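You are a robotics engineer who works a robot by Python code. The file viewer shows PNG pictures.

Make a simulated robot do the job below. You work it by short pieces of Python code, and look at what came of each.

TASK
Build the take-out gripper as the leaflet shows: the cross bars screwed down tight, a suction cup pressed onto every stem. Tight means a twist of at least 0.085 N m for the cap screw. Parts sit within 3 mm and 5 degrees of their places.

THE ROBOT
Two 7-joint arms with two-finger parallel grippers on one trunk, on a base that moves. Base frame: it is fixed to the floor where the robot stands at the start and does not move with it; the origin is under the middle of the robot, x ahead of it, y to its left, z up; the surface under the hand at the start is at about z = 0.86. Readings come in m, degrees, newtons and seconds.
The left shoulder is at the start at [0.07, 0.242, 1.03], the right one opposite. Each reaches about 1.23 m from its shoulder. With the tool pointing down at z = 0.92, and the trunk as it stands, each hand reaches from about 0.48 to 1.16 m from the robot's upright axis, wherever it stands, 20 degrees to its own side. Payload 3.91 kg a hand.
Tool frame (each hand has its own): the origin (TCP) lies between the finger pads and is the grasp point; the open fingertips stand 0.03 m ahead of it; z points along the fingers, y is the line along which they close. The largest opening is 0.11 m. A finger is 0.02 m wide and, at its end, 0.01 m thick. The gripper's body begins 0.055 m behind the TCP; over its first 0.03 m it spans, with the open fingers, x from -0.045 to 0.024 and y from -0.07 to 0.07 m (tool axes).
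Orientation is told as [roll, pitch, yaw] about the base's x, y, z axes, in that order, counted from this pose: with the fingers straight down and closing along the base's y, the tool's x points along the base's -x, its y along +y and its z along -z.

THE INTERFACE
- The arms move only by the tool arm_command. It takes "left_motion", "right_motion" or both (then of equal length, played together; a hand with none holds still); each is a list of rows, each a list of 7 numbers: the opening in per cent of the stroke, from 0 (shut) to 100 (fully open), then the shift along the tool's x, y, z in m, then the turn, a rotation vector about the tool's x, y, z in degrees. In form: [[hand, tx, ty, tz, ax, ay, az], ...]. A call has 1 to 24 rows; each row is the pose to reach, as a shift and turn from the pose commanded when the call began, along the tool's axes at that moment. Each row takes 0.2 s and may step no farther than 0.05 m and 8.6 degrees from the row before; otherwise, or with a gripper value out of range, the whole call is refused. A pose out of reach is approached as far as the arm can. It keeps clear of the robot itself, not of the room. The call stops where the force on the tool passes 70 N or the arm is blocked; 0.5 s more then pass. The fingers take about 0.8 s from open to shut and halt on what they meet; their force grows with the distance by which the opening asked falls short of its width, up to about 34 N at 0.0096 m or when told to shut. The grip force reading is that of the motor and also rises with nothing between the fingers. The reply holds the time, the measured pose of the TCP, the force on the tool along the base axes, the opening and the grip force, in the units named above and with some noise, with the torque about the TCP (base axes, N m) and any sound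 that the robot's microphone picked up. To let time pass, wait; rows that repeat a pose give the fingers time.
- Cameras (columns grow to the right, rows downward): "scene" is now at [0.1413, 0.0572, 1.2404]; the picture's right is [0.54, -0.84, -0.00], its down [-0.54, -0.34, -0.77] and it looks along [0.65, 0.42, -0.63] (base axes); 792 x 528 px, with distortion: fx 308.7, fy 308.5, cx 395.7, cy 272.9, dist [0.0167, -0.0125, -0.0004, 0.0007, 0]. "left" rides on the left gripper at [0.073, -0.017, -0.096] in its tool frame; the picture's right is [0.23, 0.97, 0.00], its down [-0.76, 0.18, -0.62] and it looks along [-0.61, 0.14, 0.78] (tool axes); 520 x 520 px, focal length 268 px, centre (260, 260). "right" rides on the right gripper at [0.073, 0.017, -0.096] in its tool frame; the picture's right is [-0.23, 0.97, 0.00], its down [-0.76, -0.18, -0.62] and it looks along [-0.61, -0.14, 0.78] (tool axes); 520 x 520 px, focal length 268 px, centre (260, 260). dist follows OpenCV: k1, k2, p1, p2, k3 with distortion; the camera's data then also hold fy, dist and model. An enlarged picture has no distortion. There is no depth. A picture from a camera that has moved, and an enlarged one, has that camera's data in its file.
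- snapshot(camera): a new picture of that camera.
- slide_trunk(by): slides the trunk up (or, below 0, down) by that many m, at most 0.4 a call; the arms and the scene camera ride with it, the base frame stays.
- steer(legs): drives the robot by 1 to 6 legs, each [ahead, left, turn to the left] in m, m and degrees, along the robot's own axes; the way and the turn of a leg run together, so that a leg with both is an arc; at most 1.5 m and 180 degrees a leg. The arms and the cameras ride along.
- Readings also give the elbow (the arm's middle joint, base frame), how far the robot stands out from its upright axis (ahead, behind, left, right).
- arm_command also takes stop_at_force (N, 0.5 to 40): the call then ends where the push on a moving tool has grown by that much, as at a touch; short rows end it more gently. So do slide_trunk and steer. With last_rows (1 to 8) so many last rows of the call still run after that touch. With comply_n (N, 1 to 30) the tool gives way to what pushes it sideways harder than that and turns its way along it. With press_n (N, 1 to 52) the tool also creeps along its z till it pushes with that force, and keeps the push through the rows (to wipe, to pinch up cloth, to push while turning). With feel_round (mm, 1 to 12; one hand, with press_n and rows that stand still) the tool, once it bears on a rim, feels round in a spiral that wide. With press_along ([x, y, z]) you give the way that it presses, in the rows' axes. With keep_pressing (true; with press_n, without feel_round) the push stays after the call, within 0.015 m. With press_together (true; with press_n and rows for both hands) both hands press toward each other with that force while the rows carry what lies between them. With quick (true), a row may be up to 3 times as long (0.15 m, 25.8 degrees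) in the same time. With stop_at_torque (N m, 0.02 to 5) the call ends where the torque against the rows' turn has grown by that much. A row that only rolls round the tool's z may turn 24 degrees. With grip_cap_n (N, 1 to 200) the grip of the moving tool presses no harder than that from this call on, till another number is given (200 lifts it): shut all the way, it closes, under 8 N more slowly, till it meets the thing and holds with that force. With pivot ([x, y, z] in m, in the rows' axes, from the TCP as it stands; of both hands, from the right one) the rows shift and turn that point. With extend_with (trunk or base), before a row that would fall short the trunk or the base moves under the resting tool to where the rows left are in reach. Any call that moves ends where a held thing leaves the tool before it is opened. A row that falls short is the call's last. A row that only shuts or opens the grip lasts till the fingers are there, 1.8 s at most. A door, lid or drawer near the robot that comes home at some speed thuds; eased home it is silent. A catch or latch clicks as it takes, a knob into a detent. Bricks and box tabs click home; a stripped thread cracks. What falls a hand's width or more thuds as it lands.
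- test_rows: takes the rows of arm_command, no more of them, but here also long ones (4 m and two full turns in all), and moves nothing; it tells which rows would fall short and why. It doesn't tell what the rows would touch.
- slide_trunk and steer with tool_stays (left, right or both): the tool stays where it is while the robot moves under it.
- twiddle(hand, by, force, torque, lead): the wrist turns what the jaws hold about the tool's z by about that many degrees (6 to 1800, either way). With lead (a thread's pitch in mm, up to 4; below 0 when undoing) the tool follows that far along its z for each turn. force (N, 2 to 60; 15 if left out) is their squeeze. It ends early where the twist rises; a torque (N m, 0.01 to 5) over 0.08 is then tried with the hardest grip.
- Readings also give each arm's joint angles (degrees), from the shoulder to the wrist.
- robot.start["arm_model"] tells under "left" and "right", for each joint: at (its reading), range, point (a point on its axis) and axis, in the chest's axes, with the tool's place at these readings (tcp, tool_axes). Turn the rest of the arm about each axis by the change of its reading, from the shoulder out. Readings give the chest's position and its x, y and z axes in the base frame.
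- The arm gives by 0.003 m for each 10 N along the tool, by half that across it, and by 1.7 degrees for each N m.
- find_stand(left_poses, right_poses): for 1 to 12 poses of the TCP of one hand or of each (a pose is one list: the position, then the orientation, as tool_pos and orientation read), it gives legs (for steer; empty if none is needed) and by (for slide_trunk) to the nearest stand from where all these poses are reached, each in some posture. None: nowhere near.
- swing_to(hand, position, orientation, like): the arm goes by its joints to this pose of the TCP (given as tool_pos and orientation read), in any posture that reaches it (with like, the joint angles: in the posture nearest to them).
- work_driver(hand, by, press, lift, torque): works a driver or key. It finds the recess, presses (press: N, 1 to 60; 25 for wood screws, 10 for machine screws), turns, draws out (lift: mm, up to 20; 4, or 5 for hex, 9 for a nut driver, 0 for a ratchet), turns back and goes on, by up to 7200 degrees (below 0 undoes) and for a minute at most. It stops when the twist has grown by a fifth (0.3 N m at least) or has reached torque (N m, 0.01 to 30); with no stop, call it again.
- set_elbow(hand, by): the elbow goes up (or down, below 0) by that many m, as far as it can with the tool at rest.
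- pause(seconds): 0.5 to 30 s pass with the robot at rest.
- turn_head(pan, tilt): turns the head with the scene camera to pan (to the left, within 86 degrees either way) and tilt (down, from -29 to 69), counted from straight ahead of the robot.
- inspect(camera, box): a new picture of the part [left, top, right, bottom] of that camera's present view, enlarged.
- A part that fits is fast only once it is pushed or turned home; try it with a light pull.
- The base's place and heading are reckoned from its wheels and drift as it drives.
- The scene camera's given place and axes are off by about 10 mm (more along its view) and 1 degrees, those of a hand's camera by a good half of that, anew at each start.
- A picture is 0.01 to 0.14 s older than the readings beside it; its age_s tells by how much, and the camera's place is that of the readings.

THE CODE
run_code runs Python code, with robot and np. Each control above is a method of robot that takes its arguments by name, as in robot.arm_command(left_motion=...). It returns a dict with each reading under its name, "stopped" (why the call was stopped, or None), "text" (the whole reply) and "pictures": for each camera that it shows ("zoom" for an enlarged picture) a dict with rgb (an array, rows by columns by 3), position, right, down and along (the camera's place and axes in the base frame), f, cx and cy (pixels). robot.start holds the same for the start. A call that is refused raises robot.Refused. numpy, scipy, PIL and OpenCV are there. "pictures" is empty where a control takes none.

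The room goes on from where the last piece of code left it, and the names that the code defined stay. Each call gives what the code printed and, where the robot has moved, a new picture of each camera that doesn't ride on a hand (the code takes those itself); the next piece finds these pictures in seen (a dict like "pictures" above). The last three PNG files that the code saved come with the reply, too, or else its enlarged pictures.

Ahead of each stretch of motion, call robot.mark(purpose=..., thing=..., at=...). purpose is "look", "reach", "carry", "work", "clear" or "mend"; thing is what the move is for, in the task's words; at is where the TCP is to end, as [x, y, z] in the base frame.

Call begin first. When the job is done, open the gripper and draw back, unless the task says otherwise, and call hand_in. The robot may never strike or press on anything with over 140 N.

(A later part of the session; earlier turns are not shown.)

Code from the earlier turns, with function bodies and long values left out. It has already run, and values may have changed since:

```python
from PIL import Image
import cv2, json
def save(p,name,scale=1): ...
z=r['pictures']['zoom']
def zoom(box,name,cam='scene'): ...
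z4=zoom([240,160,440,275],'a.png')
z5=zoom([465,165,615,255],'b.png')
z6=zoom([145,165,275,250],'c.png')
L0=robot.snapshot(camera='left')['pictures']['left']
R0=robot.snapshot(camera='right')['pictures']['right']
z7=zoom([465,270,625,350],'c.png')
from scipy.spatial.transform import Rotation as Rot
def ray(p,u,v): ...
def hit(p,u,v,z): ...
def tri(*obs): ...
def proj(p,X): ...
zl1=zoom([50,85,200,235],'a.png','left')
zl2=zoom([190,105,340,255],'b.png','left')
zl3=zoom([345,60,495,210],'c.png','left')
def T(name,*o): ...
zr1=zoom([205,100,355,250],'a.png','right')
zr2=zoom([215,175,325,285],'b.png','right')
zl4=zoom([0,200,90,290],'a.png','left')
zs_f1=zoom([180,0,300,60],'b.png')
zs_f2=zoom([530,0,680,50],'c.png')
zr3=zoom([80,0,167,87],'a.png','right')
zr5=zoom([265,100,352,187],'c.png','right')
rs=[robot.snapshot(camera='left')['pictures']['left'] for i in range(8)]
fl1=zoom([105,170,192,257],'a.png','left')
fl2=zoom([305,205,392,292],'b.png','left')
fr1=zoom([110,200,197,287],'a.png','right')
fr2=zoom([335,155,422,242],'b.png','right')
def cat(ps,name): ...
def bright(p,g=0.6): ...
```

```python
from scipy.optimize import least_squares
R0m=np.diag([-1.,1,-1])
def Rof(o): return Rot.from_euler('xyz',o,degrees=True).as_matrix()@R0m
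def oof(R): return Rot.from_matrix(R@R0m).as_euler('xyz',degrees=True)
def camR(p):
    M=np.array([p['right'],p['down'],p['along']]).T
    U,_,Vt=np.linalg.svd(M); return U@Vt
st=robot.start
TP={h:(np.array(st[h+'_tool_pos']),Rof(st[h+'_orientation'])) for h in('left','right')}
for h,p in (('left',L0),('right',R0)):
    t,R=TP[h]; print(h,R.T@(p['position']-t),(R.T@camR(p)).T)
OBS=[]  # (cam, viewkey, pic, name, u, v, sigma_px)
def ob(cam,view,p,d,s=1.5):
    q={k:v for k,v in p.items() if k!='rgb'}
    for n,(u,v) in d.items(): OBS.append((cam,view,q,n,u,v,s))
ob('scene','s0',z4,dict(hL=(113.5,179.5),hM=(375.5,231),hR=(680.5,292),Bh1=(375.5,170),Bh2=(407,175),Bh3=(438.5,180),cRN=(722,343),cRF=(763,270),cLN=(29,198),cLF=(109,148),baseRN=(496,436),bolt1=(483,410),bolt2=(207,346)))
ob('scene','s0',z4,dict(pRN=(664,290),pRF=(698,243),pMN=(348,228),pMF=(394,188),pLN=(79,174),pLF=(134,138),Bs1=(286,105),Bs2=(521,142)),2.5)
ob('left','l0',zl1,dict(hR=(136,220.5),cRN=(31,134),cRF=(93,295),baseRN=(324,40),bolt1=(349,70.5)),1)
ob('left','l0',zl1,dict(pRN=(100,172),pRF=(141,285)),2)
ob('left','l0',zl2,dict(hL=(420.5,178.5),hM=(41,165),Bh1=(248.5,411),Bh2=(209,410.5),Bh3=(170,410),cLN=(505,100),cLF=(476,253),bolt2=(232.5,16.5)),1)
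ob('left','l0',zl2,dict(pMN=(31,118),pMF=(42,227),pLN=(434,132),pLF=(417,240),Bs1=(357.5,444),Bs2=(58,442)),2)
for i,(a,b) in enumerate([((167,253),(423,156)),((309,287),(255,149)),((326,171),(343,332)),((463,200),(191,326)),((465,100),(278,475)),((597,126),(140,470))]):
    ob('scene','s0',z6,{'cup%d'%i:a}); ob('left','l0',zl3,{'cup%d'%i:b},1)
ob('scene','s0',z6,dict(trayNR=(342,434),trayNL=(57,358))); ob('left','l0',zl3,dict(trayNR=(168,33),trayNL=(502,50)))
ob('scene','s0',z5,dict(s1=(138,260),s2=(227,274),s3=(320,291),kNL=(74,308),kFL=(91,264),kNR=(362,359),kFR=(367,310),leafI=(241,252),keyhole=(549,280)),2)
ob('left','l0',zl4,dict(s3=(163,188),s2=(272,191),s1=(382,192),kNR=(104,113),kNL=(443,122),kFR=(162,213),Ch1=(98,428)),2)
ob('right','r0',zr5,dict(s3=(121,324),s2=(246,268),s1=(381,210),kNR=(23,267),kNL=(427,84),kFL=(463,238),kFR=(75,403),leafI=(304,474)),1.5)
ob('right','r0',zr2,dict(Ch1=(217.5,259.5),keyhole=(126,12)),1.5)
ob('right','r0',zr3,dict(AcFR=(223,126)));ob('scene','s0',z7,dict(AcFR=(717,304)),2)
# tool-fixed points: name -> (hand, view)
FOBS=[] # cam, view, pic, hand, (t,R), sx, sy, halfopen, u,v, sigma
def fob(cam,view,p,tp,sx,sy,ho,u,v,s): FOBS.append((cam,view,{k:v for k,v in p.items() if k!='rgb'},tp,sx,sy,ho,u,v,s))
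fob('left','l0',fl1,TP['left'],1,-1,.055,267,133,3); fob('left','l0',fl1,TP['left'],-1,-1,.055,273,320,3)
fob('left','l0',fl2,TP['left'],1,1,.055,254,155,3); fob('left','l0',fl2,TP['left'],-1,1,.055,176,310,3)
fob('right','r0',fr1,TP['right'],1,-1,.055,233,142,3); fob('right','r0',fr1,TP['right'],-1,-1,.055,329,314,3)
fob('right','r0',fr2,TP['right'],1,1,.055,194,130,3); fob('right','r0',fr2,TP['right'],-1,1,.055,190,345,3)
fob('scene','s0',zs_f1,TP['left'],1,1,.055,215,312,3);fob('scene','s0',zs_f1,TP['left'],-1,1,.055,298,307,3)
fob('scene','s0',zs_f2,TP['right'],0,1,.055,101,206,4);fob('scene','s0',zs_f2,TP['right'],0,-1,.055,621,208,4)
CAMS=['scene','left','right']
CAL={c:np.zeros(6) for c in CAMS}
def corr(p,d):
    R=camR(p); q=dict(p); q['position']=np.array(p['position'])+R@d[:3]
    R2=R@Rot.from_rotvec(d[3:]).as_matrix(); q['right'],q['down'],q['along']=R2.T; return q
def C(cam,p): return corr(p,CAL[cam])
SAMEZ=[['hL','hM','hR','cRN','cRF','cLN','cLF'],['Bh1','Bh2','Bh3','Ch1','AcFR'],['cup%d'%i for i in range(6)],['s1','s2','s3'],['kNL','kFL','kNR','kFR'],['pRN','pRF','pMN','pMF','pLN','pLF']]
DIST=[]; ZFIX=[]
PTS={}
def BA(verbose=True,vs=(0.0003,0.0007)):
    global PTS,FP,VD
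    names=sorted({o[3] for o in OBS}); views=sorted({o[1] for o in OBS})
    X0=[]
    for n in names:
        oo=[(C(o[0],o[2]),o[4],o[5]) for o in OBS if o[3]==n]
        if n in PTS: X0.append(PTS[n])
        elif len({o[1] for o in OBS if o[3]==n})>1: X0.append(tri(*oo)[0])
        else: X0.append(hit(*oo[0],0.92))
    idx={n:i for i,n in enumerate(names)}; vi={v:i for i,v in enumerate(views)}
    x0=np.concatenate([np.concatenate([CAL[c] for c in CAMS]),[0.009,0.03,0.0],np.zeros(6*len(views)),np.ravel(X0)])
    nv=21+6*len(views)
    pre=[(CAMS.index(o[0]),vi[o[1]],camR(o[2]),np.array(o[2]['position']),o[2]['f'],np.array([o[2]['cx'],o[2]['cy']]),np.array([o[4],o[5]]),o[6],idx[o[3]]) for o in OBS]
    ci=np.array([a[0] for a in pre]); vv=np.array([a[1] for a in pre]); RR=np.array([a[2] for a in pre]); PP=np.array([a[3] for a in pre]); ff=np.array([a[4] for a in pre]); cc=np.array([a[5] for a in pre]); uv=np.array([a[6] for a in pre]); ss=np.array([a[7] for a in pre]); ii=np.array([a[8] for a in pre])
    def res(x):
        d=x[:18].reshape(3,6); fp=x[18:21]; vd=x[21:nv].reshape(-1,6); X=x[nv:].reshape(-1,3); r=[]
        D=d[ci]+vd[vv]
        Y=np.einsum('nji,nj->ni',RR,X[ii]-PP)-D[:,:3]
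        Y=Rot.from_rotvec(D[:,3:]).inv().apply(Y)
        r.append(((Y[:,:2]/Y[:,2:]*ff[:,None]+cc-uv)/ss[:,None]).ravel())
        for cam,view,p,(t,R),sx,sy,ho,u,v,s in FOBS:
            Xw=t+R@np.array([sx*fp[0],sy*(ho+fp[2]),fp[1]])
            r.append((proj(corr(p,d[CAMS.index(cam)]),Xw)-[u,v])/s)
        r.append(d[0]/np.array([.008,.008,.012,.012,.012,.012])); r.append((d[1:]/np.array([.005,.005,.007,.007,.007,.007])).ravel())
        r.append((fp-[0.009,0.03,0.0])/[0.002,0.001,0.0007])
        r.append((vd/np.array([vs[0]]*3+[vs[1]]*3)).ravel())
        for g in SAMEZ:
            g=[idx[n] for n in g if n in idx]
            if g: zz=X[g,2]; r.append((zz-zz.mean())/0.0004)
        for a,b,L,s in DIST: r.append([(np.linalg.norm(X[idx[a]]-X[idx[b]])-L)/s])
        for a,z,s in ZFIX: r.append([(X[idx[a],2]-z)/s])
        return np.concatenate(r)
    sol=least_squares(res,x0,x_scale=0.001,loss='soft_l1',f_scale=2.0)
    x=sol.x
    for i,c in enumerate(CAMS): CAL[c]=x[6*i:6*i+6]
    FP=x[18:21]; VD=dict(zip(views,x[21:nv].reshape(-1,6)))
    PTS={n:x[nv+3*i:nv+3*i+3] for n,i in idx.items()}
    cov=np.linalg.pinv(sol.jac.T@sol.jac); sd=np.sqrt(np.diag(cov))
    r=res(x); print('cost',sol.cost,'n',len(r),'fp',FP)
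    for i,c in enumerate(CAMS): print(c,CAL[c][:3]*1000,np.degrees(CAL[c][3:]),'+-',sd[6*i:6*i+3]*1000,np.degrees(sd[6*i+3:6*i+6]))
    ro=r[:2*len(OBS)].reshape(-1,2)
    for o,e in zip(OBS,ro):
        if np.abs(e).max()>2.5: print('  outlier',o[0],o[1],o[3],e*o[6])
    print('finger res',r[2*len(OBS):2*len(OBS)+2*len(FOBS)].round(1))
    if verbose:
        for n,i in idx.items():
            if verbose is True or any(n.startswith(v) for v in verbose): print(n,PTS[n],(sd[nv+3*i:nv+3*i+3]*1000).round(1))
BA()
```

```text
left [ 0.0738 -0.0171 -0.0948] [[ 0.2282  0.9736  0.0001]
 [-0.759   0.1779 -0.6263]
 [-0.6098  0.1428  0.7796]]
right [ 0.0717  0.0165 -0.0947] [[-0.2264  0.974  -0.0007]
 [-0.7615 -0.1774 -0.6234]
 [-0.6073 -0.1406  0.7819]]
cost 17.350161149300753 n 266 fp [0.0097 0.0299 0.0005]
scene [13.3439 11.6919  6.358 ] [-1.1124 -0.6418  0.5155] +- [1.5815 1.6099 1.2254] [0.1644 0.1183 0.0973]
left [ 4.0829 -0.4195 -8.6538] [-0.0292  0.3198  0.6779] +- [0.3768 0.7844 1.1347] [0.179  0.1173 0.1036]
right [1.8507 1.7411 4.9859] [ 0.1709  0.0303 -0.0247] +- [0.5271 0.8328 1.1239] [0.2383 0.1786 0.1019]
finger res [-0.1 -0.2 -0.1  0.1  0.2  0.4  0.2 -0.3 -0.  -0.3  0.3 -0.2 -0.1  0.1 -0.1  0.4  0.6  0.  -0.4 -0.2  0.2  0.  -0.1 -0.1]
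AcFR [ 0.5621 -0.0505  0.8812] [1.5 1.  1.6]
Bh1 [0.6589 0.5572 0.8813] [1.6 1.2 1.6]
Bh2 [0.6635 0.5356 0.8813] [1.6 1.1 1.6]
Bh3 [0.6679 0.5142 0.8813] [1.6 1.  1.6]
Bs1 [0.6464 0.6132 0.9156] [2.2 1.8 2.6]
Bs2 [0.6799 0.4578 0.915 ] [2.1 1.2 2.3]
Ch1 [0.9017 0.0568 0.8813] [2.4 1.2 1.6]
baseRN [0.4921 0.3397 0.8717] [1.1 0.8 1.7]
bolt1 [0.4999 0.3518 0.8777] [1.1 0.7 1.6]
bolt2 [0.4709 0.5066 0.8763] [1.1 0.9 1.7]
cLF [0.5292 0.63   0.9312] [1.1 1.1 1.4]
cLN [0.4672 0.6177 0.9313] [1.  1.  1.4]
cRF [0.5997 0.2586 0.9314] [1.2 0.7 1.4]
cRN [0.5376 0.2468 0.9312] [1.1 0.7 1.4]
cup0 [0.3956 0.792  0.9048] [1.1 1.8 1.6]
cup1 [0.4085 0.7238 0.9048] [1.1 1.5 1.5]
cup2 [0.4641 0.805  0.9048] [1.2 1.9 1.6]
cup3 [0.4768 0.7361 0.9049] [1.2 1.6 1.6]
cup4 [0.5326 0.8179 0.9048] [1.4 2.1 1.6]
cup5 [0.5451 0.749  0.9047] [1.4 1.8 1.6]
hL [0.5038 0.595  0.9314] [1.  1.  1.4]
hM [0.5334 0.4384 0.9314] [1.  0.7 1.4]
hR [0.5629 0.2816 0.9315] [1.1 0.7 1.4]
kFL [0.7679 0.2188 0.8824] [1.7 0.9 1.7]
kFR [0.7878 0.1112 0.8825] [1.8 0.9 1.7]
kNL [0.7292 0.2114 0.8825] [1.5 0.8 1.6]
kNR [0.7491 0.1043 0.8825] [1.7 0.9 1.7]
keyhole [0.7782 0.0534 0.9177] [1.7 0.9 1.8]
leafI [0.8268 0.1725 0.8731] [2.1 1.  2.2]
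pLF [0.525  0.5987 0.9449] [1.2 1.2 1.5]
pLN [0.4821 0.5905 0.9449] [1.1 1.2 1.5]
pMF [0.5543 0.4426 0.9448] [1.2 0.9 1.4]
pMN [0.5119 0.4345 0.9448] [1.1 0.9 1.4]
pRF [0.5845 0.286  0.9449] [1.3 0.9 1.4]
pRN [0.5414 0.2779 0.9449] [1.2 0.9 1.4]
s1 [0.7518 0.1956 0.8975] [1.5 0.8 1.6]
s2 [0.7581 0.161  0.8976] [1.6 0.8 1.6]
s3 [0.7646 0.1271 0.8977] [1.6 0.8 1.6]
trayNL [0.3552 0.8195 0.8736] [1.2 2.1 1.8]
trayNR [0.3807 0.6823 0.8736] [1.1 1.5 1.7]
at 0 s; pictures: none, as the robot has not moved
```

```python
from scipy.spatial.transform import Slerp
def _orth(M):
    U,_,Vt=np.linalg.svd(M); return U@Vt
MOUNT={'left':(np.array([.073,-.017,-.096]),_orth(np.array([[.2273,.9738,0],[-.7602,.1776,-.6249],[-.6085,.1417,.7808]]).T)),
       'right':(np.array([.073,.017,-.096]),_orth(np.array([[-.2273,.9738,0],[-.7602,-.1776,-.6249],[-.6085,-.1417,.7808]]).T))}
def toolof(h,p):
    m,Rm=MOUNT[h]; R=camR(p)@Rm.T; return np.array(p['position'])-R@m,R
def snap(h): return robot.snapshot(camera=h)['pictures'][h]
def cur(h): return toolof(h,snap(h))
GRIP={'left':100.,'right':100.}
def Ry(yaw): return Rof([0,0,yaw])
def plan(h,wps,v=0.04,w=8.0,rad=0.04,nmin=2,start=None,ease=True):
    """wps: list of (pos,R,open%) ; returns rows"""
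    t0,Rc=start if start is not None else cur(h)
    P=[t0]+[np.array(a[0],float) for a in wps]; Rs=[Rc]+[a[1] for a in wps]; G=[GRIP[h]]+[a[2] for a in wps]
    Q=[]
    for p,R,g in zip(P,Rs,G): Q.append(np.concatenate([Rc.T@(p-t0),Rot.from_matrix(Rc.T@R).as_rotvec(degrees=True),[g]]))
    Q=np.array(Q); dense=[Q[0]]
    for i in range(1,len(Q)):
        if i<len(Q)-1:
            la=np.linalg.norm(Q[i,:3]-Q[i-1,:3]); lb=np.linalg.norm(Q[i+1,:3]-Q[i,:3])
            rr=rad[i-1] if hasattr(rad,'__len__') else rad
            a=Q[i]+(Q[i-1]-Q[i])*min(.5,rr/max(la,1e-6)); b=Q[i]+(Q[i+1]-Q[i])*min(.5,rr/max(lb,1e-6))
            s=dense[-1].copy(); dense+= [s+(a-s)*k for k in np.linspace(0,1,40)[1:]]
            dense+=[(1-k)**2*a+2*k*(1-k)*Q[i]+k*k*b for k in np.linspace(0,1,30)[1:]]
        else:
            s=dense[-1].copy(); dense+=[s+(Q[i]-s)*k for k in np.linspace(0,1,40)[1:]]
    D=np.array(dense); d=np.diff(D,axis=0)
    c=np.maximum(np.linalg.norm(d[:,:3],axis=1)/v,np.linalg.norm(d[:,3:6],axis=1)/w)+1e-6+np.abs(d[:,6])*1e-4
    S=np.concatenate([[0],np.cumsum(c)]); L=S[-1]
    n=max(nmin,int(np.ceil(L+(1.6 if ease else 0))))
    wts=np.ones(n)
    if ease and n>=4: wts[0]=.5; wts[-1]=.3; wts[-2]=.7
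    elif ease and n>=2: wts[-1]=.5
    ss=np.cumsum(wts)/wts.sum()*L
    rows=[]
    for s in ss:
        q=[np.interp(s,S,D[:,k]) for k in range(7)]
        rows.append([float(np.clip(q[6],0,100))]+[float(x) for x in q[:6]])
    return rows
LOG=[]
def rep(r,h):
    p=snap(h); t,R=toolof(h,p)
    LOG.append((h,np.array(r[h+'_tool_pos']),np.array(r[h+'_orientation']),t,oof(R)))
    print(h,'t',r.get('time_s'),'stop:',r['stopped'],'| cam-tcp',t,oof(R).round(2),'| read',r[h+'_tool_pos'],r[h+'_orientation'],'F',r[h+'_ft_force'],'T',r[h+'_wrist_torque'],'w',r[h+'_width'],'gf',r[h+'_gripper_force'],'J',r[h+'_joint angles'])
    extra=[l for l in r['text'].split('\n') if not l.startswith(('left_','right_','time_s','trunk travel','robot x','stands out','chest ','head pan'))]
    if extra: print('   ',' / '.join(extra))
    return r
def run(h,rows,**kw):
    r=robot.arm_command(**{h+'_motion':rows},**kw); GRIP[h]=rows[-1][0]; return rep(r,h)
def go(h,wps,test=False,v=0.04,w=8.0,rad=0.04,nmin=2,**kw):
    rows=plan(h,wps,v=v,w=w,rad=rad,nmin=nmin)
    if test:
        print(len(rows),robot.test_rows(**{h+'_motion':rows[:24]})['text']); return rows
    return run(h,rows,**kw)
# refit with tool poses from the cameras' data
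TP={'left':toolof('left',L0),'right':toolof('right',R0)}
print(TP)
for i,f in enumerate(FOBS):
    hand='left' if i in (0,1,2,3,8,9) else 'right'
    FOBS[i]=f[:3]+(TP[hand],)+f[4:]
BA(verbose=['h','B','C','s'])
s7=C('scene',z7); zt=PTS['Bh2'][2]
Ah=[hit(s7,*uv,zt) for uv in [(298,257),(376,270.5),(455,284.5)]]; print('A',Ah, np.degrees(np.arctan2(*(Ah[0]-Ah[2])[[1,0]])))
print('A corners',[hit(s7,*uv,zt) for uv in [(55,192),(50,239),(737,361),(717,304)]])
c2=C('right',zr2); Ch=[hit(c2,*uv,zt) for uv in [(217.5,259.5),(236,300.5),(253.5,339.5)]]; print('C',Ch,np.degrees(np.arctan2(*(Ch[2]-Ch[0])[[1,0]])))
print('handle',tri((C('scene',z5),615,108),(C('right',zr1),120,328)))
```

```text
{'left': (array([0.4776, 0.5036, 1.2294]), array([[-1.    , -0.0009, -0.0017],
       [-0.0009,  1.    , -0.0013],
       [ 0.0017, -0.0013, -1.    ]])), 'right': (array([0.6967, 0.1007, 1.2371]), array([[-1.    , -0.0009, -0.0035],
       [-0.0009,  1.    , -0.0008],
       [ 0.0035, -0.0008, -1.    ]]))}
cost 18.912297350679932 n 266 fp [0.0097 0.0299 0.0006]
scene [14.0887 13.256   6.1919] [-1.1145 -0.7262  0.4911] +- [1.5953 1.6188 1.2329] [0.165  0.119  0.0978]
left [ 4.0987 -1.4966 -8.5934] [-0.0385  0.3943  0.654 ] +- [0.3815 0.7878 1.1448] [0.1807 0.1186 0.1037]
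right [1.8159 2.1598 6.5262] [ 0.3044  0.0483 -0.0708] +- [0.5303 0.845  1.1336] [0.244  0.1794 0.1023]
finger res [-0.1 -0.2 -0.2  0.1  0.2  0.3  0.2 -0.3 -0.  -0.4  0.3 -0.3 -0.1  0.1 -0.1  0.4  0.5  0.  -0.5 -0.3  0.3  0.1 -0.2  0. ]
Bh1 [0.6587 0.5579 0.8795] [1.6 1.2 1.6]
Bh2 [0.6633 0.5362 0.8795] [1.6 1.1 1.6]
Bh3 [0.6677 0.5148 0.8795] [1.6 1.1 1.6]
Bs1 [0.6461 0.6139 0.914 ] [2.2 1.8 2.6]
Bs2 [0.6797 0.4583 0.9133] [2.1 1.2 2.3]
Ch1 [0.9022 0.0568 0.8795] [2.5 1.2 1.6]
hL [0.5032 0.5956 0.9298] [1.  1.  1.4]
hM [0.533  0.4386 0.9298] [1.  0.7 1.4]
hR [0.5627 0.2815 0.9298] [1.1 0.7 1.4]
s1 [0.7521 0.1956 0.8957] [1.6 0.8 1.6]
s2 [0.7585 0.161  0.8958] [1.6 0.8 1.6]
s3 [0.7649 0.127  0.8958] [1.7 0.8 1.6]
A [array([0.5167, 0.0567, 0.8795]), array([0.5235, 0.0356, 0.8795]), array([0.53  , 0.0145, 0.8795])] 107.42230095074248
A corners [array([0.5045, 0.1292, 0.8795]), array([0.4844, 0.1228, 0.8795]), array([ 0.5415, -0.058 ,  0.8795]), array([ 0.562 , -0.0512,  0.8795])]
C [array([0.9019, 0.0567, 0.8795]), array([0.9236, 0.0598, 0.8795]), array([0.9451, 0.0629, 0.8795])] 8.17914782043863
handle (array([0.7774, 0.054 , 0.9829]), [0.0007, 0.0007])
at 0 s; pictures: none, as the robot has not moved
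```

```python
def P6(p,yaw): return [float(x) for x in p]+[0,0,float(yaw)]
Lp=[P6((.6633,.5362,.896),-78),P6((.503,.5956,.963),10.7),P6((.503,.5956,1.05),10.7),P6((.395,.792,.92),10.7),P6((.545,.749,.92),10.7),P6((.484,.266,1.03),10.7),P6((.454,.424,1.03),10.7),P6((.424,.58,1.03),10.7),P6((.641,.296,1.03),10.7)]
Rp=[P6((.5235,.0356,.896),-72.6),P6((.9236,.06,.896),8),P6((.533,.4386,.963),10.7),P6((.5627,.2815,.963),10.7),P6((.503,.5956,1.0),10.7),P6((.752,.1956,.92),10.7),P6((.503,.5956,1.1),10.7),P6((.533,.4386,1.1),10.7),P6((.5627,.2815,1.1),10.7),P6((.777,.054,1.1),10.7)]
print(robot.find_stand(left_poses=Lp)['text']); print(robot.find_stand(right_poses=Rp)['text'])
go('left',[((.6633,.5362,.98),Ry(-78.2),50),((.6633,.5362,.896),Ry(-78.2),50)],test=True)
go('right',[((.5235,.0356,.98),Ry(-72.6),50),((.5235,.0356,.896),Ry(-72.6),50)],test=True)
go('right',[((.5235,.0356,.98),Ry(107.4),50),((.5235,.0356,.896),Ry(107.4),50)],test=True)
am=robot.start['arm_model']
def FK(h,q,chest=None):
    m=am[h]; Rr=np.eye(3); t=np.zeros(3); pts=[]
    for i in range(7):
        ax=np.array(m['axis'][i]); ax=ax/np.linalg.norm(ax); p=np.array(m['point'][i])
        pts.append(Rr@p+t)
        Ri=Rot.from_rotvec(ax*np.radians(q[i]-m['at'][i])).as_matrix()
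        t=Rr@(p-Ri@p)+t; Rr=Rr@Ri
    cp=np.array(st['chest position']) if chest is None else np.array(chest); ca=np.array(st['chest axes']).T
    return cp+ca@(Rr@np.array(m['tcp'])+t), ca@Rr@np.array(m['tool_axes']).T, [cp+ca@p for p in pts]
print(FK('left',am['left']['at']))
```

```text
legs: []
by: 0.0
legs: [[0.0, 0.075, 0.0], [0.0, 0.0, 15.0]]
by: 0.1
14 every row is in reach
13 every row is in reach
17 right hand would fall short: row 13, 14, 15, 16, 17 (row 13: joint 6, 7 at its end (1 is at the shoulder); short by 0.015 m and 5.0 degrees; another posture of the arm reaches the last pose; with extend_with the robot looks for a place from which the rows are in reach)
(array([0.4694, 0.4983, 1.2358]), array([[-1.    , -0.0001,  0.0063],
       [-0.0002,  1.    ,  0.0031],
       [-0.0063,  0.0031, -1.    ]]), [array([0.0694, 0.1548, 1.0304]), array([0.0694, 0.2414, 1.0303]), array([0.0477, 0.3823, 1.1077]), array([0.0298, 0.7071, 1.3051]), array([0.1768, 0.6587, 1.3594]), array([0.4682, 0.4978, 1.4258]), array([0.4686, 0.498 , 1.3708])])
at 0 s; pictures: scene
```

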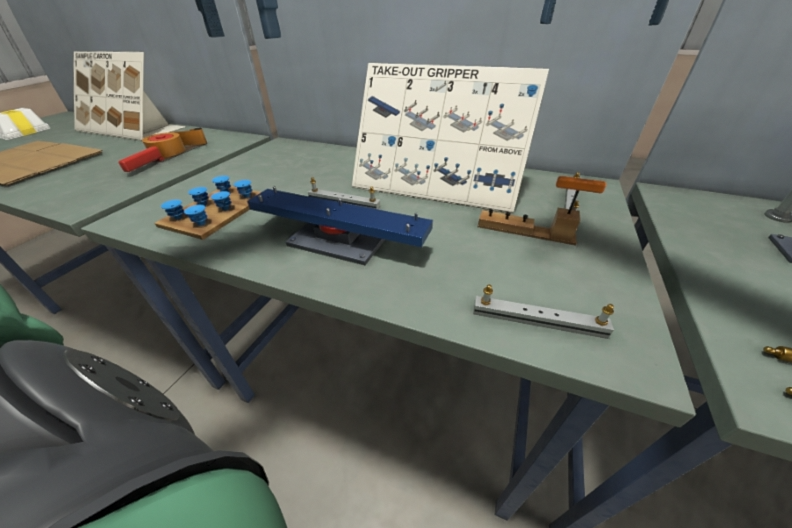

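```python
for h in ('right','left'):
    for P in Rp:
        r=robot.find_stand(**{h+'_poses':[P]}); print(h,P,r['text'].replace('\n',' ') if r else None)
print(robot.find_stand(left_poses=Rp)['text'])
```

```text
right [0.5235, 0.0356, 0.896, 0, 0, -72.6] legs: [] by: 0.0
right [0.9236, 0.06, 0.896, 0, 0, 8.0] legs: [[0.075, 0.0, 0.0]] by: 0.0
right [0.533, 0.4386, 0.963, 0, 0, 10.7] legs: [] by: 0.0
right [0.5627, 0.2815, 0.963, 0, 0, 10.7] legs: [] by: 0.0
right [0.503, 0.5956, 1.0, 0, 0, 10.7] legs: [[0.0, 0.15, 0.0]] by: 0.1
right [0.752, 0.1956, 0.92, 0, 0, 10.7] legs: [] by: 0.0
right [0.503, 0.5956, 1.1, 0, 0, 10.7] legs: [[0.15, 0.15, 0.0]] by: 0.0
right [0.533, 0.4386, 1.1, 0, 0, 10.7] legs: [[0.0, 0.075, 0.0]] by: 0.0
right [0.5627, 0.2815, 1.1, 0, 0, 10.7] legs: [] by: 0.0
right [0.777, 0.054, 1.1, 0, 0, 10.7] legs: [] by: 0.0
left [0.5235, 0.0356, 0.896, 0, 0, -72.6] legs: [] by: 0.0
left [0.9236, 0.06, 0.896, 0, 0, 8.0] legs: [[0.075, 0.0, 0.0]] by: 0.0
left [0.533, 0.4386, 0.963, 0, 0, 10.7] legs: [] by: 0.0
left [0.5627, 0.2815, 0.963, 0, 0, 10.7] legs: [] by: 0.0
left [0.503, 0.5956, 1.0, 0, 0, 10.7] legs: [] by: 0.0
left [0.752, 0.1956, 0.92, 0, 0, 10.7] legs: [] by: 0.0
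left [0.503, 0.5956, 1.1, 0, 0, 10.7] legs: [] by: 0.0
left [0.533, 0.4386, 1.1, 0, 0, 10.7] legs: [] by: 0.0
left [0.5627, 0.2815, 1.1, 0, 0, 10.7] legs: [] by: 0.0
left [0.777, 0.054, 1.1, 0, 0, 10.7] legs: [] by: 0.1
legs: [[0.0, 0.0, -15.0]]
by: 0.0
at 0 s; pictures: scene
```

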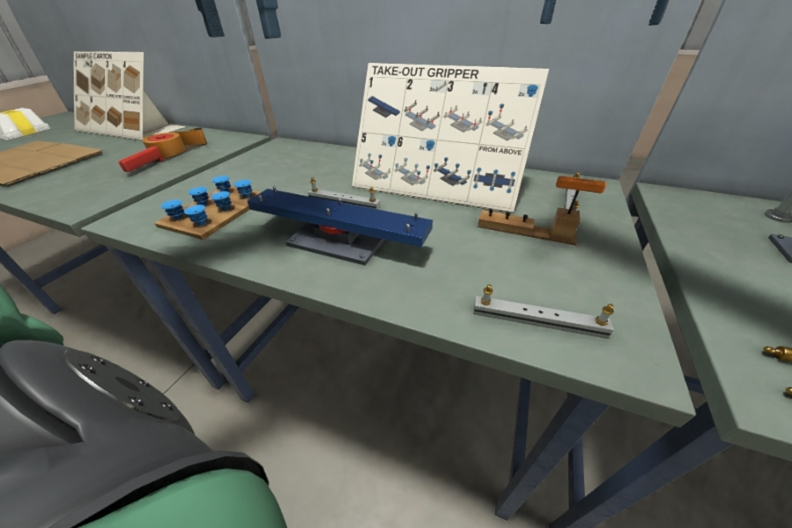

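```python
def longtest(h,wps,start=None):
    t0,Rc=cur(h) if start is None else start
    rows=[[50]+list(Rc.T@(np.array(p)-t0))+list(Rot.from_matrix(Rc.T@R).as_rotvec(degrees=True)) for p,R in wps]
    rows=[[float(x) for x in r] for r in rows]
    print(h,robot.test_rows(**{h+'_motion':rows})['text'])
longtest('right',[((.9236,.06,1.0),Ry(8)),((.9236,.06,.896),Ry(8))])
longtest('right',[((.5235,.0356,.98),Ry(-72.6)),((.5235,.0356,.896),Ry(-72.6)),((.5235,.0356,1.0),Ry(-72.6)),((.533,.4386,1.0),Ry(10.7)),((.533,.4386,.963),Ry(10.7)),((.533,.4386,1.05),Ry(10.7)),((.9236,.06,1.1),Ry(8)),((.9236,.06,.896),Ry(8)),((.9236,.06,1.08),Ry(8)),((.5627,.2815,1.0),Ry(10.7)),((.5627,.2815,.963),Ry(10.7))])
longtest('left',[((.9236,.06,1.0),Ry(8)),((.9236,.06,.896),Ry(8))])
longtest('right',[((.503,.5956,1.1),Ry(10.7)),((.503,.5956,1.0),Ry(10.7))])
longtest('right',[((.503,.5956,1.1),Ry(55)),((.503,.5956,1.0),Ry(55))])
longtest('left',[((.777,.054,1.1),Ry(10.7)),((.777,.054,1.0),Ry(10.7))])
longtest('left',[((.777,.054,1.1),Ry(-79)),((.777,.054,1.0),Ry(-79))])
```

```text
right every row is in reach
right right hand would fall short: row 4, 6 (row 4: the arm would meet the other arm; short by 0.004 m and 1.0 degrees; another posture of the arm reaches the last pose; with extend_with the robot looks for a place from which the rows are in reach)
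left left hand would fall short: row 1, 2 (row 1: joint 1, 2 at its end (1 is at the shoulder); short by 0.121 m and 1.0 degrees; another posture of the arm reaches the last pose; with extend_with the robot looks for a place from which the rows are in reach)
right right hand would fall short: row 1, 2 (row 1: the arm would meet the other arm; short by 0.15 m and 3.0 degrees; no clear posture reaches the last pose from here; it does with the base 0.0 m ahead and 0.1 to the left and the trunk moved by 0.15; it does with the tool turned by [29.0, 6.0, 0.0] degrees about the base axes; with extend_with the robot looks for a place from which the rows are in reach)
right right hand would fall short: row 1, 2 (row 1: the arm would meet the other arm; short by 0.15 m and 15.0 degrees; no clear posture reaches the last pose from here; it does with the base 0.0 m ahead and 0.1 to the left and the trunk moved by 0.15; it does with the tool turned by [30.0, 5.0, 0.0] degrees about the base axes; with extend_with the robot looks for a place from which the rows are in reach)
left left hand would fall short: row 1, 2 (row 1: the arm would meet the other arm; short by 0.196 m and 4.0 degrees; another posture of the arm reaches the last pose; with extend_with the robot looks for a place from which the rows are in reach)
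left left hand would fall short: row 1, 2 (row 1: the arm would meet the other arm; short by 0.196 m and 27.0 degrees; another posture of the arm reaches the last pose; with extend_with the robot looks for a place from which the rows are in reach)
at 0 s; pictures: scene
```

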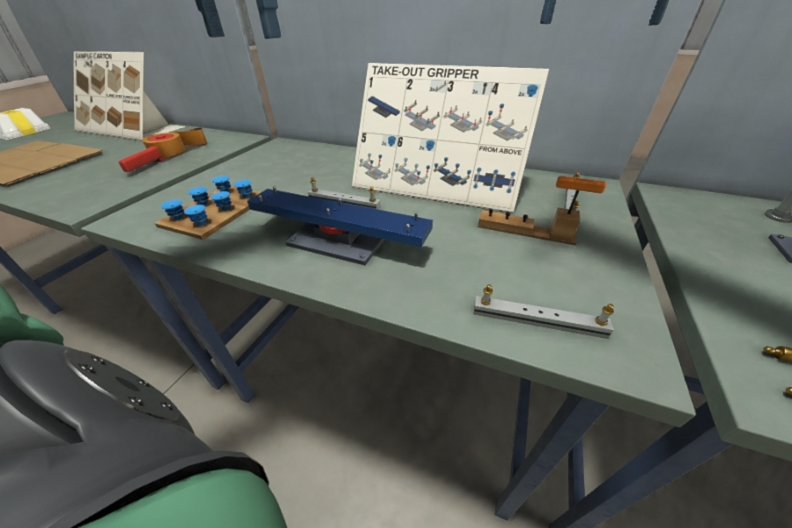

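```python
lf=z  # last zoom var may be overwritten; take anew
lf=robot.inspect(camera='scene',box=[345,55,555,215])['pictures']['zoom']; lf=C('scene',lf)
BRc=hit(lf,598,512,0.866); BLc=hit(lf,76,429,0.866); print(BRc,BLc)
e=(BLc-BRc)/np.linalg.norm(BLc-BRc)
for uv,B in (((719,46),BRc),((128,26),BLc)):
    o,d=ray(lf,*uv); s=((B-o)@e)/(d@e); print(o+s*d)
```

```text
[0.8229 0.167  0.866 ] [0.7391 0.5694 0.866 ]
[0.7843 0.159  1.1473]
[0.8822 0.5992 1.1248]
at 0 s; pictures: 082_zoom.png
```

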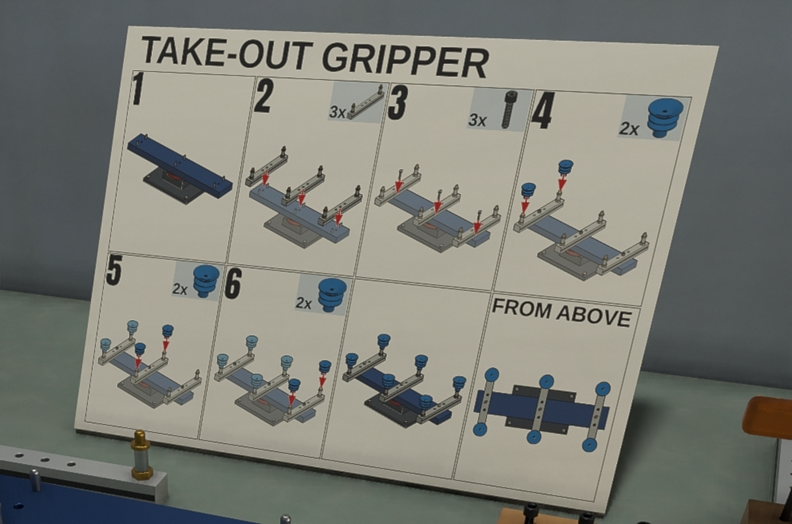

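```python
robot.mark(purpose='reach',thing='cross bar behind the beam',at=[.6633,.5362,.896])
r=go('left',[((.655,.535,1.04),Ry(-70),55),((.6633,.5362,.985),Ry(-78.2),45)])
L1=snap('left'); save(L1,'a.png',2)
```

```text
left t 4.0 stop: None | cam-tcp [0.6641 0.5338 0.9868] [  0.09   0.4  -78.18] | read [0.6632, 0.5346, 0.987] [0.2, 0.3, -78.2] F [-0.6, 0.0, -0.3] T [0.02, 0.01, -0.03] w 0.0491 gf 0.0 J [-23.0, 115.1, 24.3, 108.6, 111.0, -81.8, -50.8]
    left joints allow a turn about the tool's z of: [120.0, -240.0]
at 4 s; pictures: scene, a.png
```

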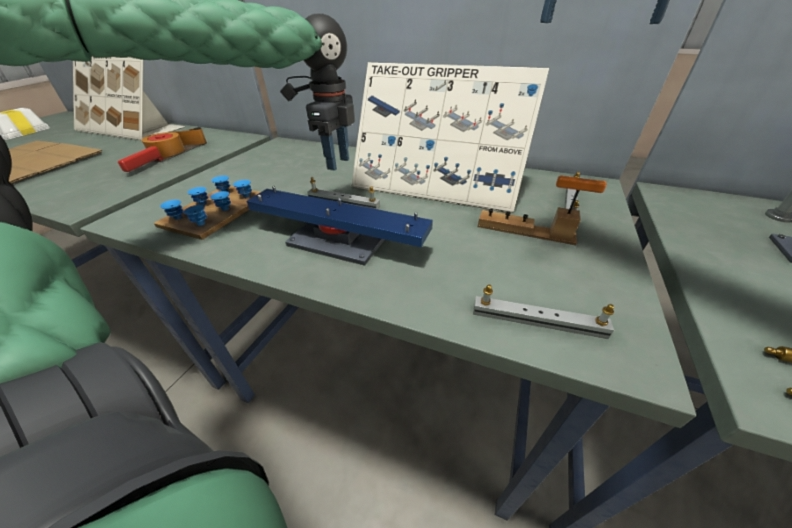

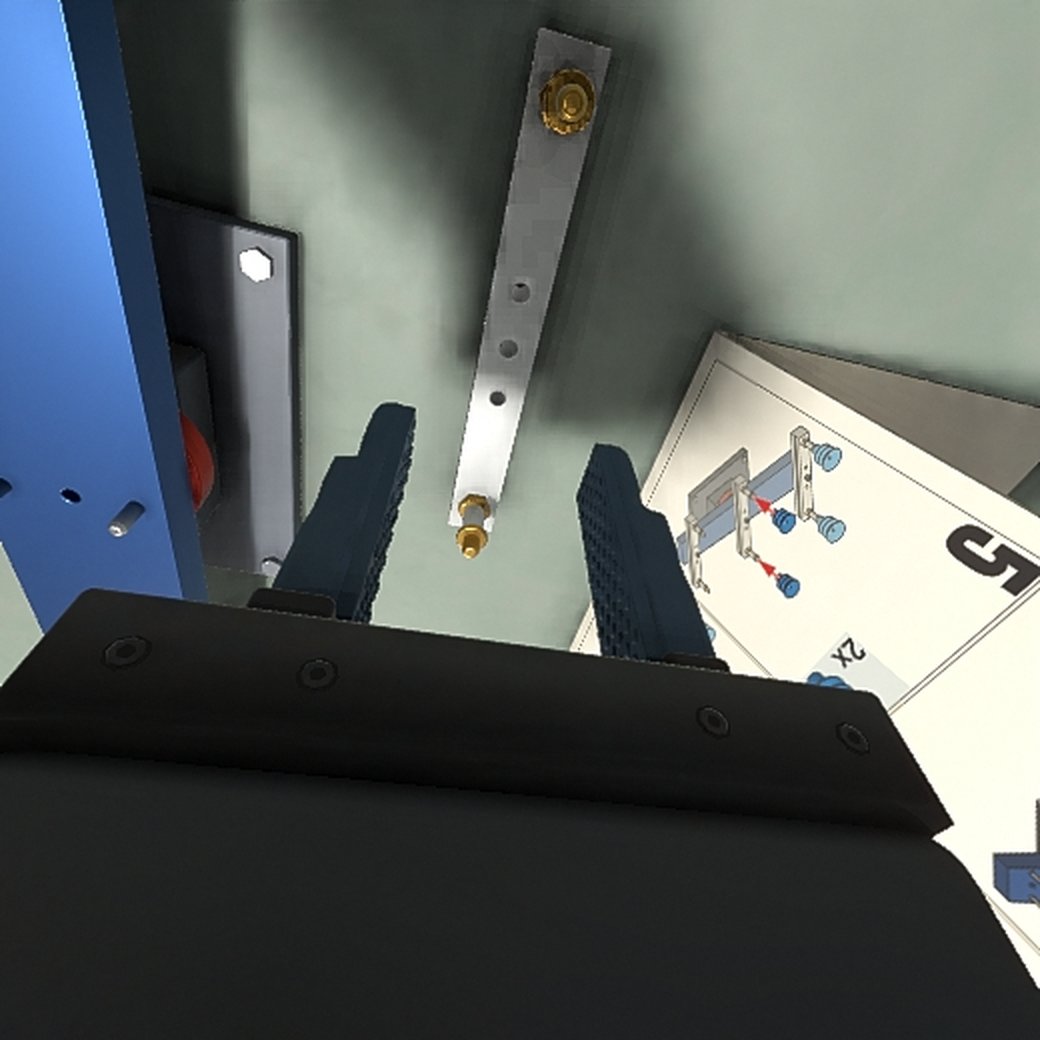

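```python
print(r['text'])
print({k:v for k,v in L1.items() if k!='rgb'})
def zat(cam,u,v,half=43.5):
    W,H=(520,520) if cam!='scene' else (792,528)
    hx=half if cam!='scene' else half*1.5
    u=min(max(u,hx),W-hx); v=min(max(v,half),H-half)
    return robot.inspect(camera=cam,box=[int(round(u-hx)),int(round(v-half)),int(round(u+hx)),int(round(v+half))])['pictures']['zoom']
def zX(cam,X,half=43.5):
    u,v=proj(C(cam,snap(cam)),X); return zat(cam,u,v,half)
def draw(cam,p,pts,g=0.75):
    im=np.ascontiguousarray((255*(p['rgb']/255.)**g).astype(np.uint8)); q=C(cam,p)
    for X in pts:
        if (np.array(X)-q['position'])@q['along']<=0: continue
        u,v=proj(q,X)
        if -5<u<1000 and -5<v<1000: cv2.drawMarker(im,(int(round(u)),int(round(v))),(255,0,0),cv2.MARKER_CROSS,9,1)
    return im
def sheet(cam,ps,name,pts=None,g=0.75,cols=2):
    ims=[draw(cam,p,list(PTS.values()) if pts is None else pts,g) for p in ps]
    while len(ims)%cols: ims.append(np.zeros_like(ims[0]))
    Image.fromarray(np.vstack([np.hstack(ims[i:i+cols]) for i in range(0,len(ims),cols)])).save(name)
za=zX('left',PTS['Bh2']); zb=zat('left',44,250); zc=zat('left',250,245,65); zd=zat('left',285,50)
sheet('left',[za,zb,zc,zd],'a.png')
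print(za['position'],za['f'],za['cx'],za['cy'])
```

```text
time_s: 4.0
left_tool_pos: [0.6632, 0.5346, 0.987]
left_orientation: [0.2, 0.3, -78.2]
left_ft_force: [-0.6, 0.0, -0.3]
left_wrist_torque: [0.02, 0.01, -0.03]
left_width: 0.0491
left_gripper_force: 0.0
left_joint angles: [-23.0, 115.1, 24.3, 108.6, 111.0, -81.8, -50.8]
left_elbow: [0.1967, 0.7264, 1.2411]
right_tool_pos: [0.6955, 0.1008, 1.2386]
right_orientation: [-0.1, 0.2, 0.0]
right_ft_force: [0.2, -0.4, 0.1]
right_wrist_torque: [-0.02, 0.01, 0.02]
right_width: 0.11
right_gripper_force: 0.1
right_joint angles: [108.3, 13.8, -68.9, 86.4, -72.4, 115.3, -100.1]
right_elbow: [0.5746, -0.3393, 1.2113]
left joints allow a turn about the tool's z of: [120.0, -240.0]
trunk travel left (down, up): [-0.475, 0.465]
robot x, y, heading: [-0.0022, -0.0007, 0.3]
stands out: [0.749, 0.27, 0.827, 0.423]
chest position: [0.0095, 0.0039, 1.0298]
chest axes: [[1.0, 0.0, -0.0087], [0.0, 1.0, -0.004], [0.0087, 0.004, 1.0]]
head pan, tilt: [32.5, 38.9]
{'position': array([0.6325, 0.6011, 1.0833]), 'right': array([0.9067, 0.422 , 0.0029]), 'down': array([ 0.3295, -0.7122,  0.6198]), 'along': array([ 0.2636, -0.5611, -0.7847]), 'f': 268.0, 'cx': 260.0, 'cy': 260.0, 'age_s': 0.033}
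[0.6325 0.6011 1.0833] 1601.6 310.8 777.0
at 4 s; pictures: a.png
```

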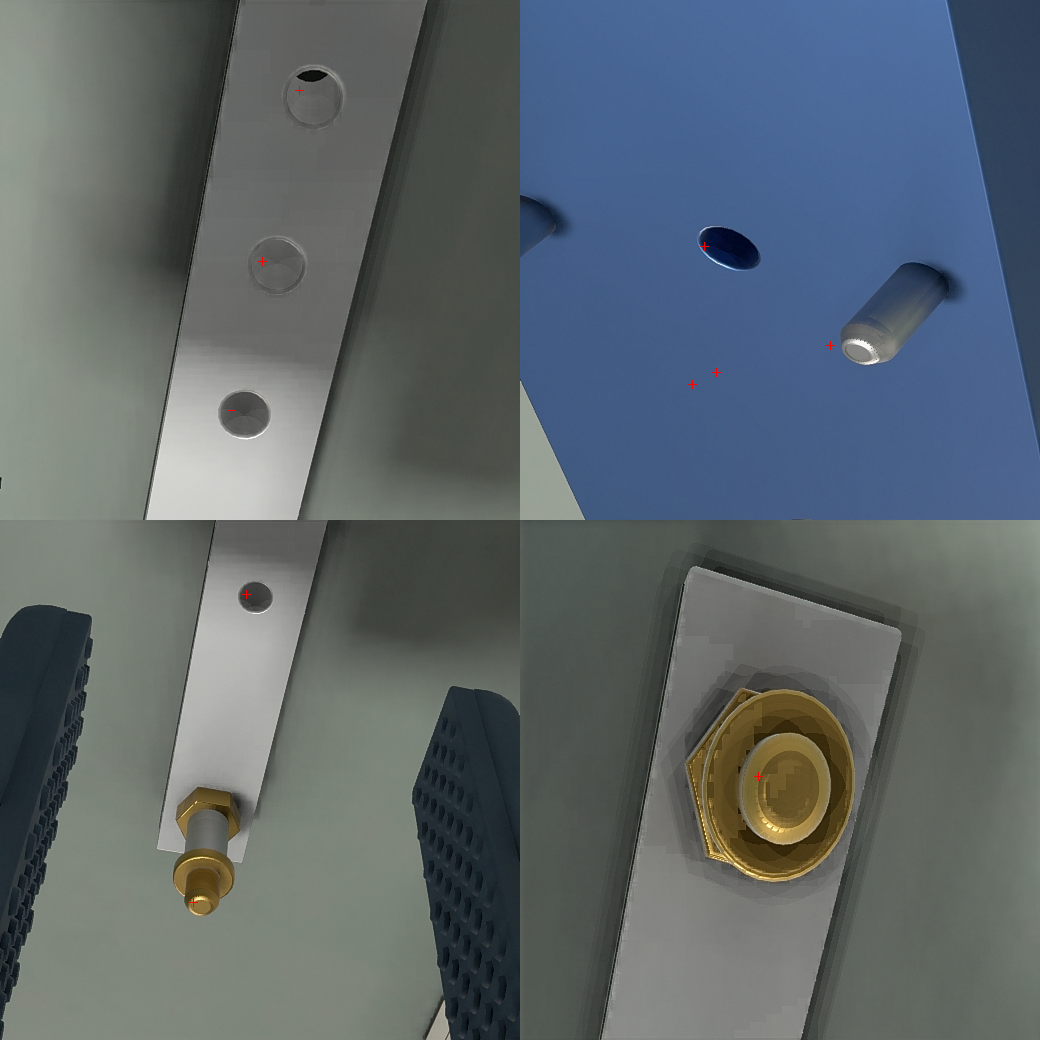

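```python
R1=snap('right')
for p in (R0,R1): print({k:v for k,v in p.items() if k!='rgb'})
print(toolof('right',R1)[0],oof(toolof('right',R1)[1]))
zr5b=zat('right',308.5,143.5)
print(zr5b['cx'],zr5b['cy'],zr5['cx'],zr5['cy'])
g=lambda p:cv2.cvtColor(p['rgb'],cv2.COLOR_RGB2GRAY).astype(np.float32)
print(cv2.phaseCorrelate(g(zr5),g(zr5b)))
ob('left','l1',za,dict(Bh1=(313.5,96.5),Bh2=(277,265),Bh3=(244,414)),1)
ob('left','l1',zb,dict(hM=(729.5-520,248),pMF=(859-520,351)),1.5)
ob('left','l1',zc,dict(Bs2=(201,907-520)),1.5)
ob('left','l1',zd,dict(Bs1=(787-520,788-520)),3)
tp=toolof('left',L1); ho=0.0491/2
fob('left','l1',zc,tp,1,-1,ho,92,614-520,3); fob('left','l1',zc,tp,1,1,ho,451,685-520,3); fob('left','l1',zc,tp,-1,1,ho,412,795-520,3)
BA(verbose=['h','B','p'],vs=(0.0007,0.0015)); print({k:v*1000 for k,v in VD.items()})
```

```text
{'position': array([0.624 , 0.1177, 1.3333]), 'right': array([ 0.2264,  0.974 , -0.0014]), 'down': array([ 0.7626, -0.1763,  0.6224]), 'along': array([ 0.6059, -0.142 , -0.7827]), 'f': 268.0, 'cx': 260.0, 'cy': 260.0, 'age_s': 0.019}
{'position': array([0.6241, 0.1175, 1.3334]), 'right': array([ 0.2264,  0.974 , -0.0027]), 'down': array([ 0.7631, -0.1756,  0.6219]), 'along': array([ 0.6053, -0.1428, -0.783 ]), 'f': 268.0, 'cx': 260.0, 'cy': 260.0, 'age_s': 0.044}
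[0.6967 0.1004 1.2371] [-0.1114  0.2448  0.0523]
-29.9 956.3 -29.9 956.3
((1.9403923399136147, 0.5221590344947344), 0.9240612559586723)
cost 20.701959350578502 n 292 fp [0.0097 0.0299 0.0007]
scene [14.4267 14.0733  6.6701] [-1.0079 -0.7346  0.4618] +- [1.7355 1.6111 1.3227] [0.1764 0.126  0.1081]
left [ 4.2027 -1.6608 -8.778 ] [-0.1059  0.3576  0.6677] +- [0.3989 0.7697 1.169 ] [0.1693 0.1306 0.1043]
right [1.9484 1.6381 6.2952] [ 0.0787  0.0023 -0.0397] +- [0.6244 0.8007 1.0938] [0.2081 0.2121 0.1103]
finger res [-0.2 -0.2 -0.2  0.3  0.3  0.2  0.2 -0.3 -0.1 -0.3  0.4 -0.2 -0.1  0.  -0.1  0.4  0.4 -0.  -0.5 -0.3  0.1  0.2 -0.3  0.   0.3  0.3  0.   0.  -0.  -0.5]
Bh1 [0.6601 0.5581 0.879 ] [0.8 0.7 1.5]
Bh2 [0.6647 0.5365 0.8789] [0.8 0.7 1.5]
Bh3 [0.6691 0.515  0.879 ] [0.8 0.7 1.5]
Bs1 [0.6483 0.6146 0.9129] [0.8 0.8 2. ]
Bs2 [0.6812 0.458  0.9135] [0.8 0.9 1.6]
hL [0.5044 0.596  0.9289] [0.8 0.8 1.4]
hM [0.5343 0.4386 0.9289] [0.7 0.6 1.3]
hR [0.5639 0.2813 0.929 ] [0.9 0.7 1.4]
pLF [0.5257 0.5997 0.9425] [1.1 1.1 1.4]
pLN [0.4826 0.5914 0.9425] [1.  1.1 1.4]
pMF [0.5557 0.4425 0.9425] [0.7 0.8 1.4]
pMN [0.5126 0.4347 0.9425] [0.9 0.9 1.4]
pRF [0.5856 0.2857 0.9425] [1.1 0.9 1.4]
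pRN [0.5423 0.2776 0.9425] [1.  0.9 1.4]
{'l0': array([-0.1005,  0.3812,  0.5918, -0.4796,  0.402 ,  0.2096]), 'l1': array([-0.3735, -0.3408, -0.2761,  0.2649, -0.5468,  0.3129]), 'r0': array([-0.0561,  0.0903, -0.3747,  0.021 , -0.0596, -0.418 ]), 's0': array([ 0.2446,  0.1858,  0.0098, -0.4859,  0.5369,  0.0107])}
at 4 s; pictures: 094_zoom.png
```

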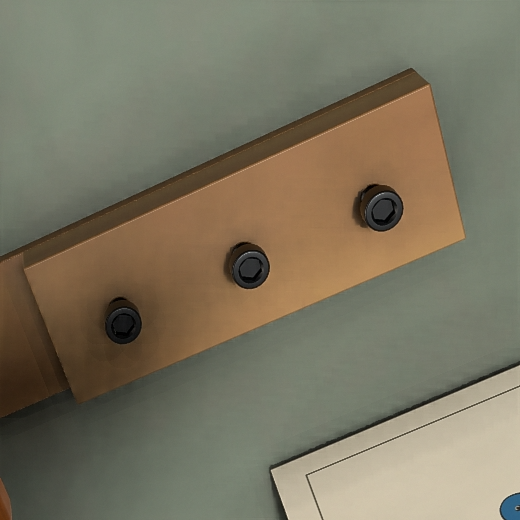

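```python
s7=C('scene',z7); top=hit(s7,50,239,PTS['Bh2'][2])
for hh in (.012,.015,.016,.02): print(hh,proj(s7,top-[0,0,hh]))
Bc=PTS['Bh2'].copy(); yawB=np.degrees(np.arctan2(*(PTS['Bs1']-PTS['Bs2'])[[1,0]]))-180; print(yawB)
robot.mark(purpose='reach',thing='cross bar behind the beam',at=[Bc[0],Bc[1],.8975])
r=go('left',[((Bc[0],Bc[1],.8975),Ry(yawB),33)],v=0.025)
L2=snap('left'); za=zX('left',PTS['Bh2'],65); zb=zX('left',PTS['Bh1']);zc=zX('left',PTS['Bs2'])
sheet('left',[L2,za,zb,zc],'a.png')
```

```text
0.012 [ 44.1956 265.6814]
0.015 [ 42.7736 272.2178]
0.016 [ 42.3022 274.3849]
0.02 [ 40.4289 282.9958]
-78.14234186418065
left t 5.7 stop: None | cam-tcp [0.6633 0.5379 0.8959] [ -0.13  -0.07 -78.15] | read [0.665, 0.5405, 0.8968] [-0.1, 0.0, -78.2] F [-0.6, -0.1, 0.5] T [-0.02, 0.02, -0.01] w 0.0365 gf 0.0 J [-28.7, 113.6, 21.9, 110.1, 106.6, -74.7, -50.0]
    left joints allow a turn about the tool's z of: [120.0, -240.0]
at 6 s; pictures: scene, a.png
```

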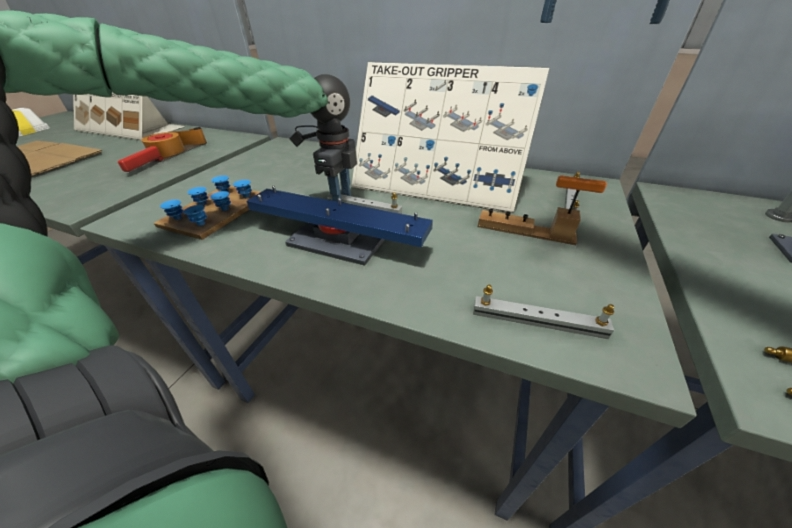

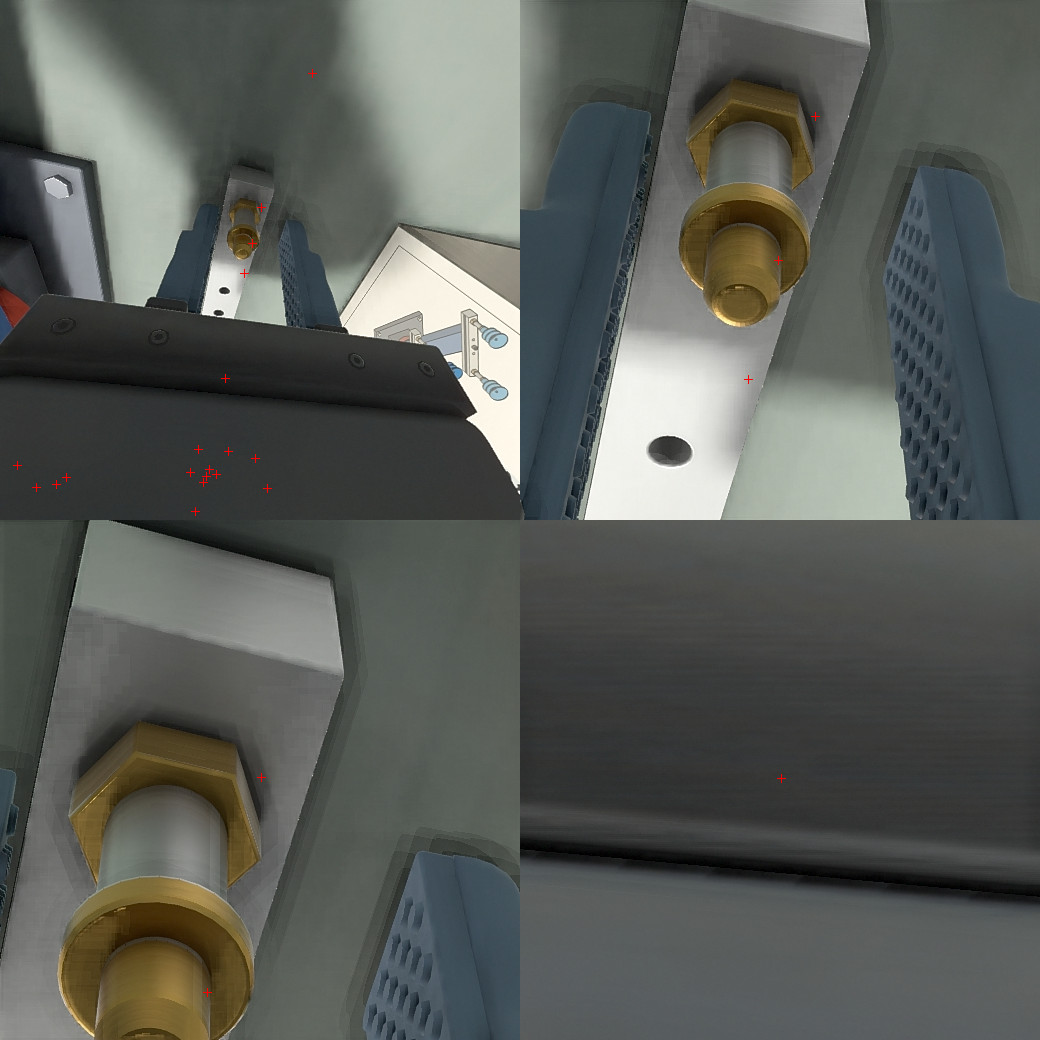

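```python
zh=zat('left',222,295); zs=zoom([330,175,430,235],'b.png')
sheet('left',[zh,za],'a.png',pts=[])
zt=PTS['Bh2'][2]
cz=C('left',za); print('hole',hit(cz,149.5,451,zt),'stem',hit(cz,221,305,PTS['Bs1'][2]))
cb=C('left',zb); print('corners',hit(cb,72,608-520,zt),hit(cb,344,677-520,zt))
print(r['text'])
```

```text
b.png 7.92 times; it has an f, cx and cy of its own (524, 792, 3)
hole [0.6638 0.4961 0.8789] stem [0.6544 0.5521 0.9129]
corners [0.641  0.5651 0.8789] [0.6624 0.5687 0.8789]
time_s: 5.7
left_tool_pos: [0.665, 0.5405, 0.8968]
left_orientation: [-0.1, 0.0, -78.2]
left_ft_force: [-0.6, -0.1, 0.5]
left_wrist_torque: [-0.02, 0.02, -0.01]
left_width: 0.0365
left_gripper_force: 0.0
left_joint angles: [-28.7, 113.6, 21.9, 110.1, 106.6, -74.7, -50.0]
left_elbow: [0.2092, 0.731, 1.2139]
right_tool_pos: [0.6956, 0.1008, 1.2385]
right_orientation: [-0.1, 0.2, 0.0]
right_ft_force: [-0.4, -0.1, 1.3]
right_wrist_torque: [-0.02, 0.03, 0.0]
right_width: 0.11
right_gripper_force: 0.0
right_joint angles: [108.3, 13.8, -68.9, 86.5, -72.4, 115.3, -100.1]
right_elbow: [0.5746, -0.3393, 1.2113]
left joints allow a turn about the tool's z of: [120.0, -240.0]
trunk travel left (down, up): [-0.475, 0.465]
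robot x, y, heading: [-0.0022, -0.0007, 0.3]
stands out: [0.749, 0.27, 0.833, 0.423]
chest position: [0.0097, 0.004, 1.0297]
chest axes: [[1.0, 0.0, -0.0089], [0.0, 1.0, -0.0041], [0.0089, 0.0041, 1.0]]
head pan, tilt: [32.5, 38.9]
at 6 s; pictures: b.png, a.png
```

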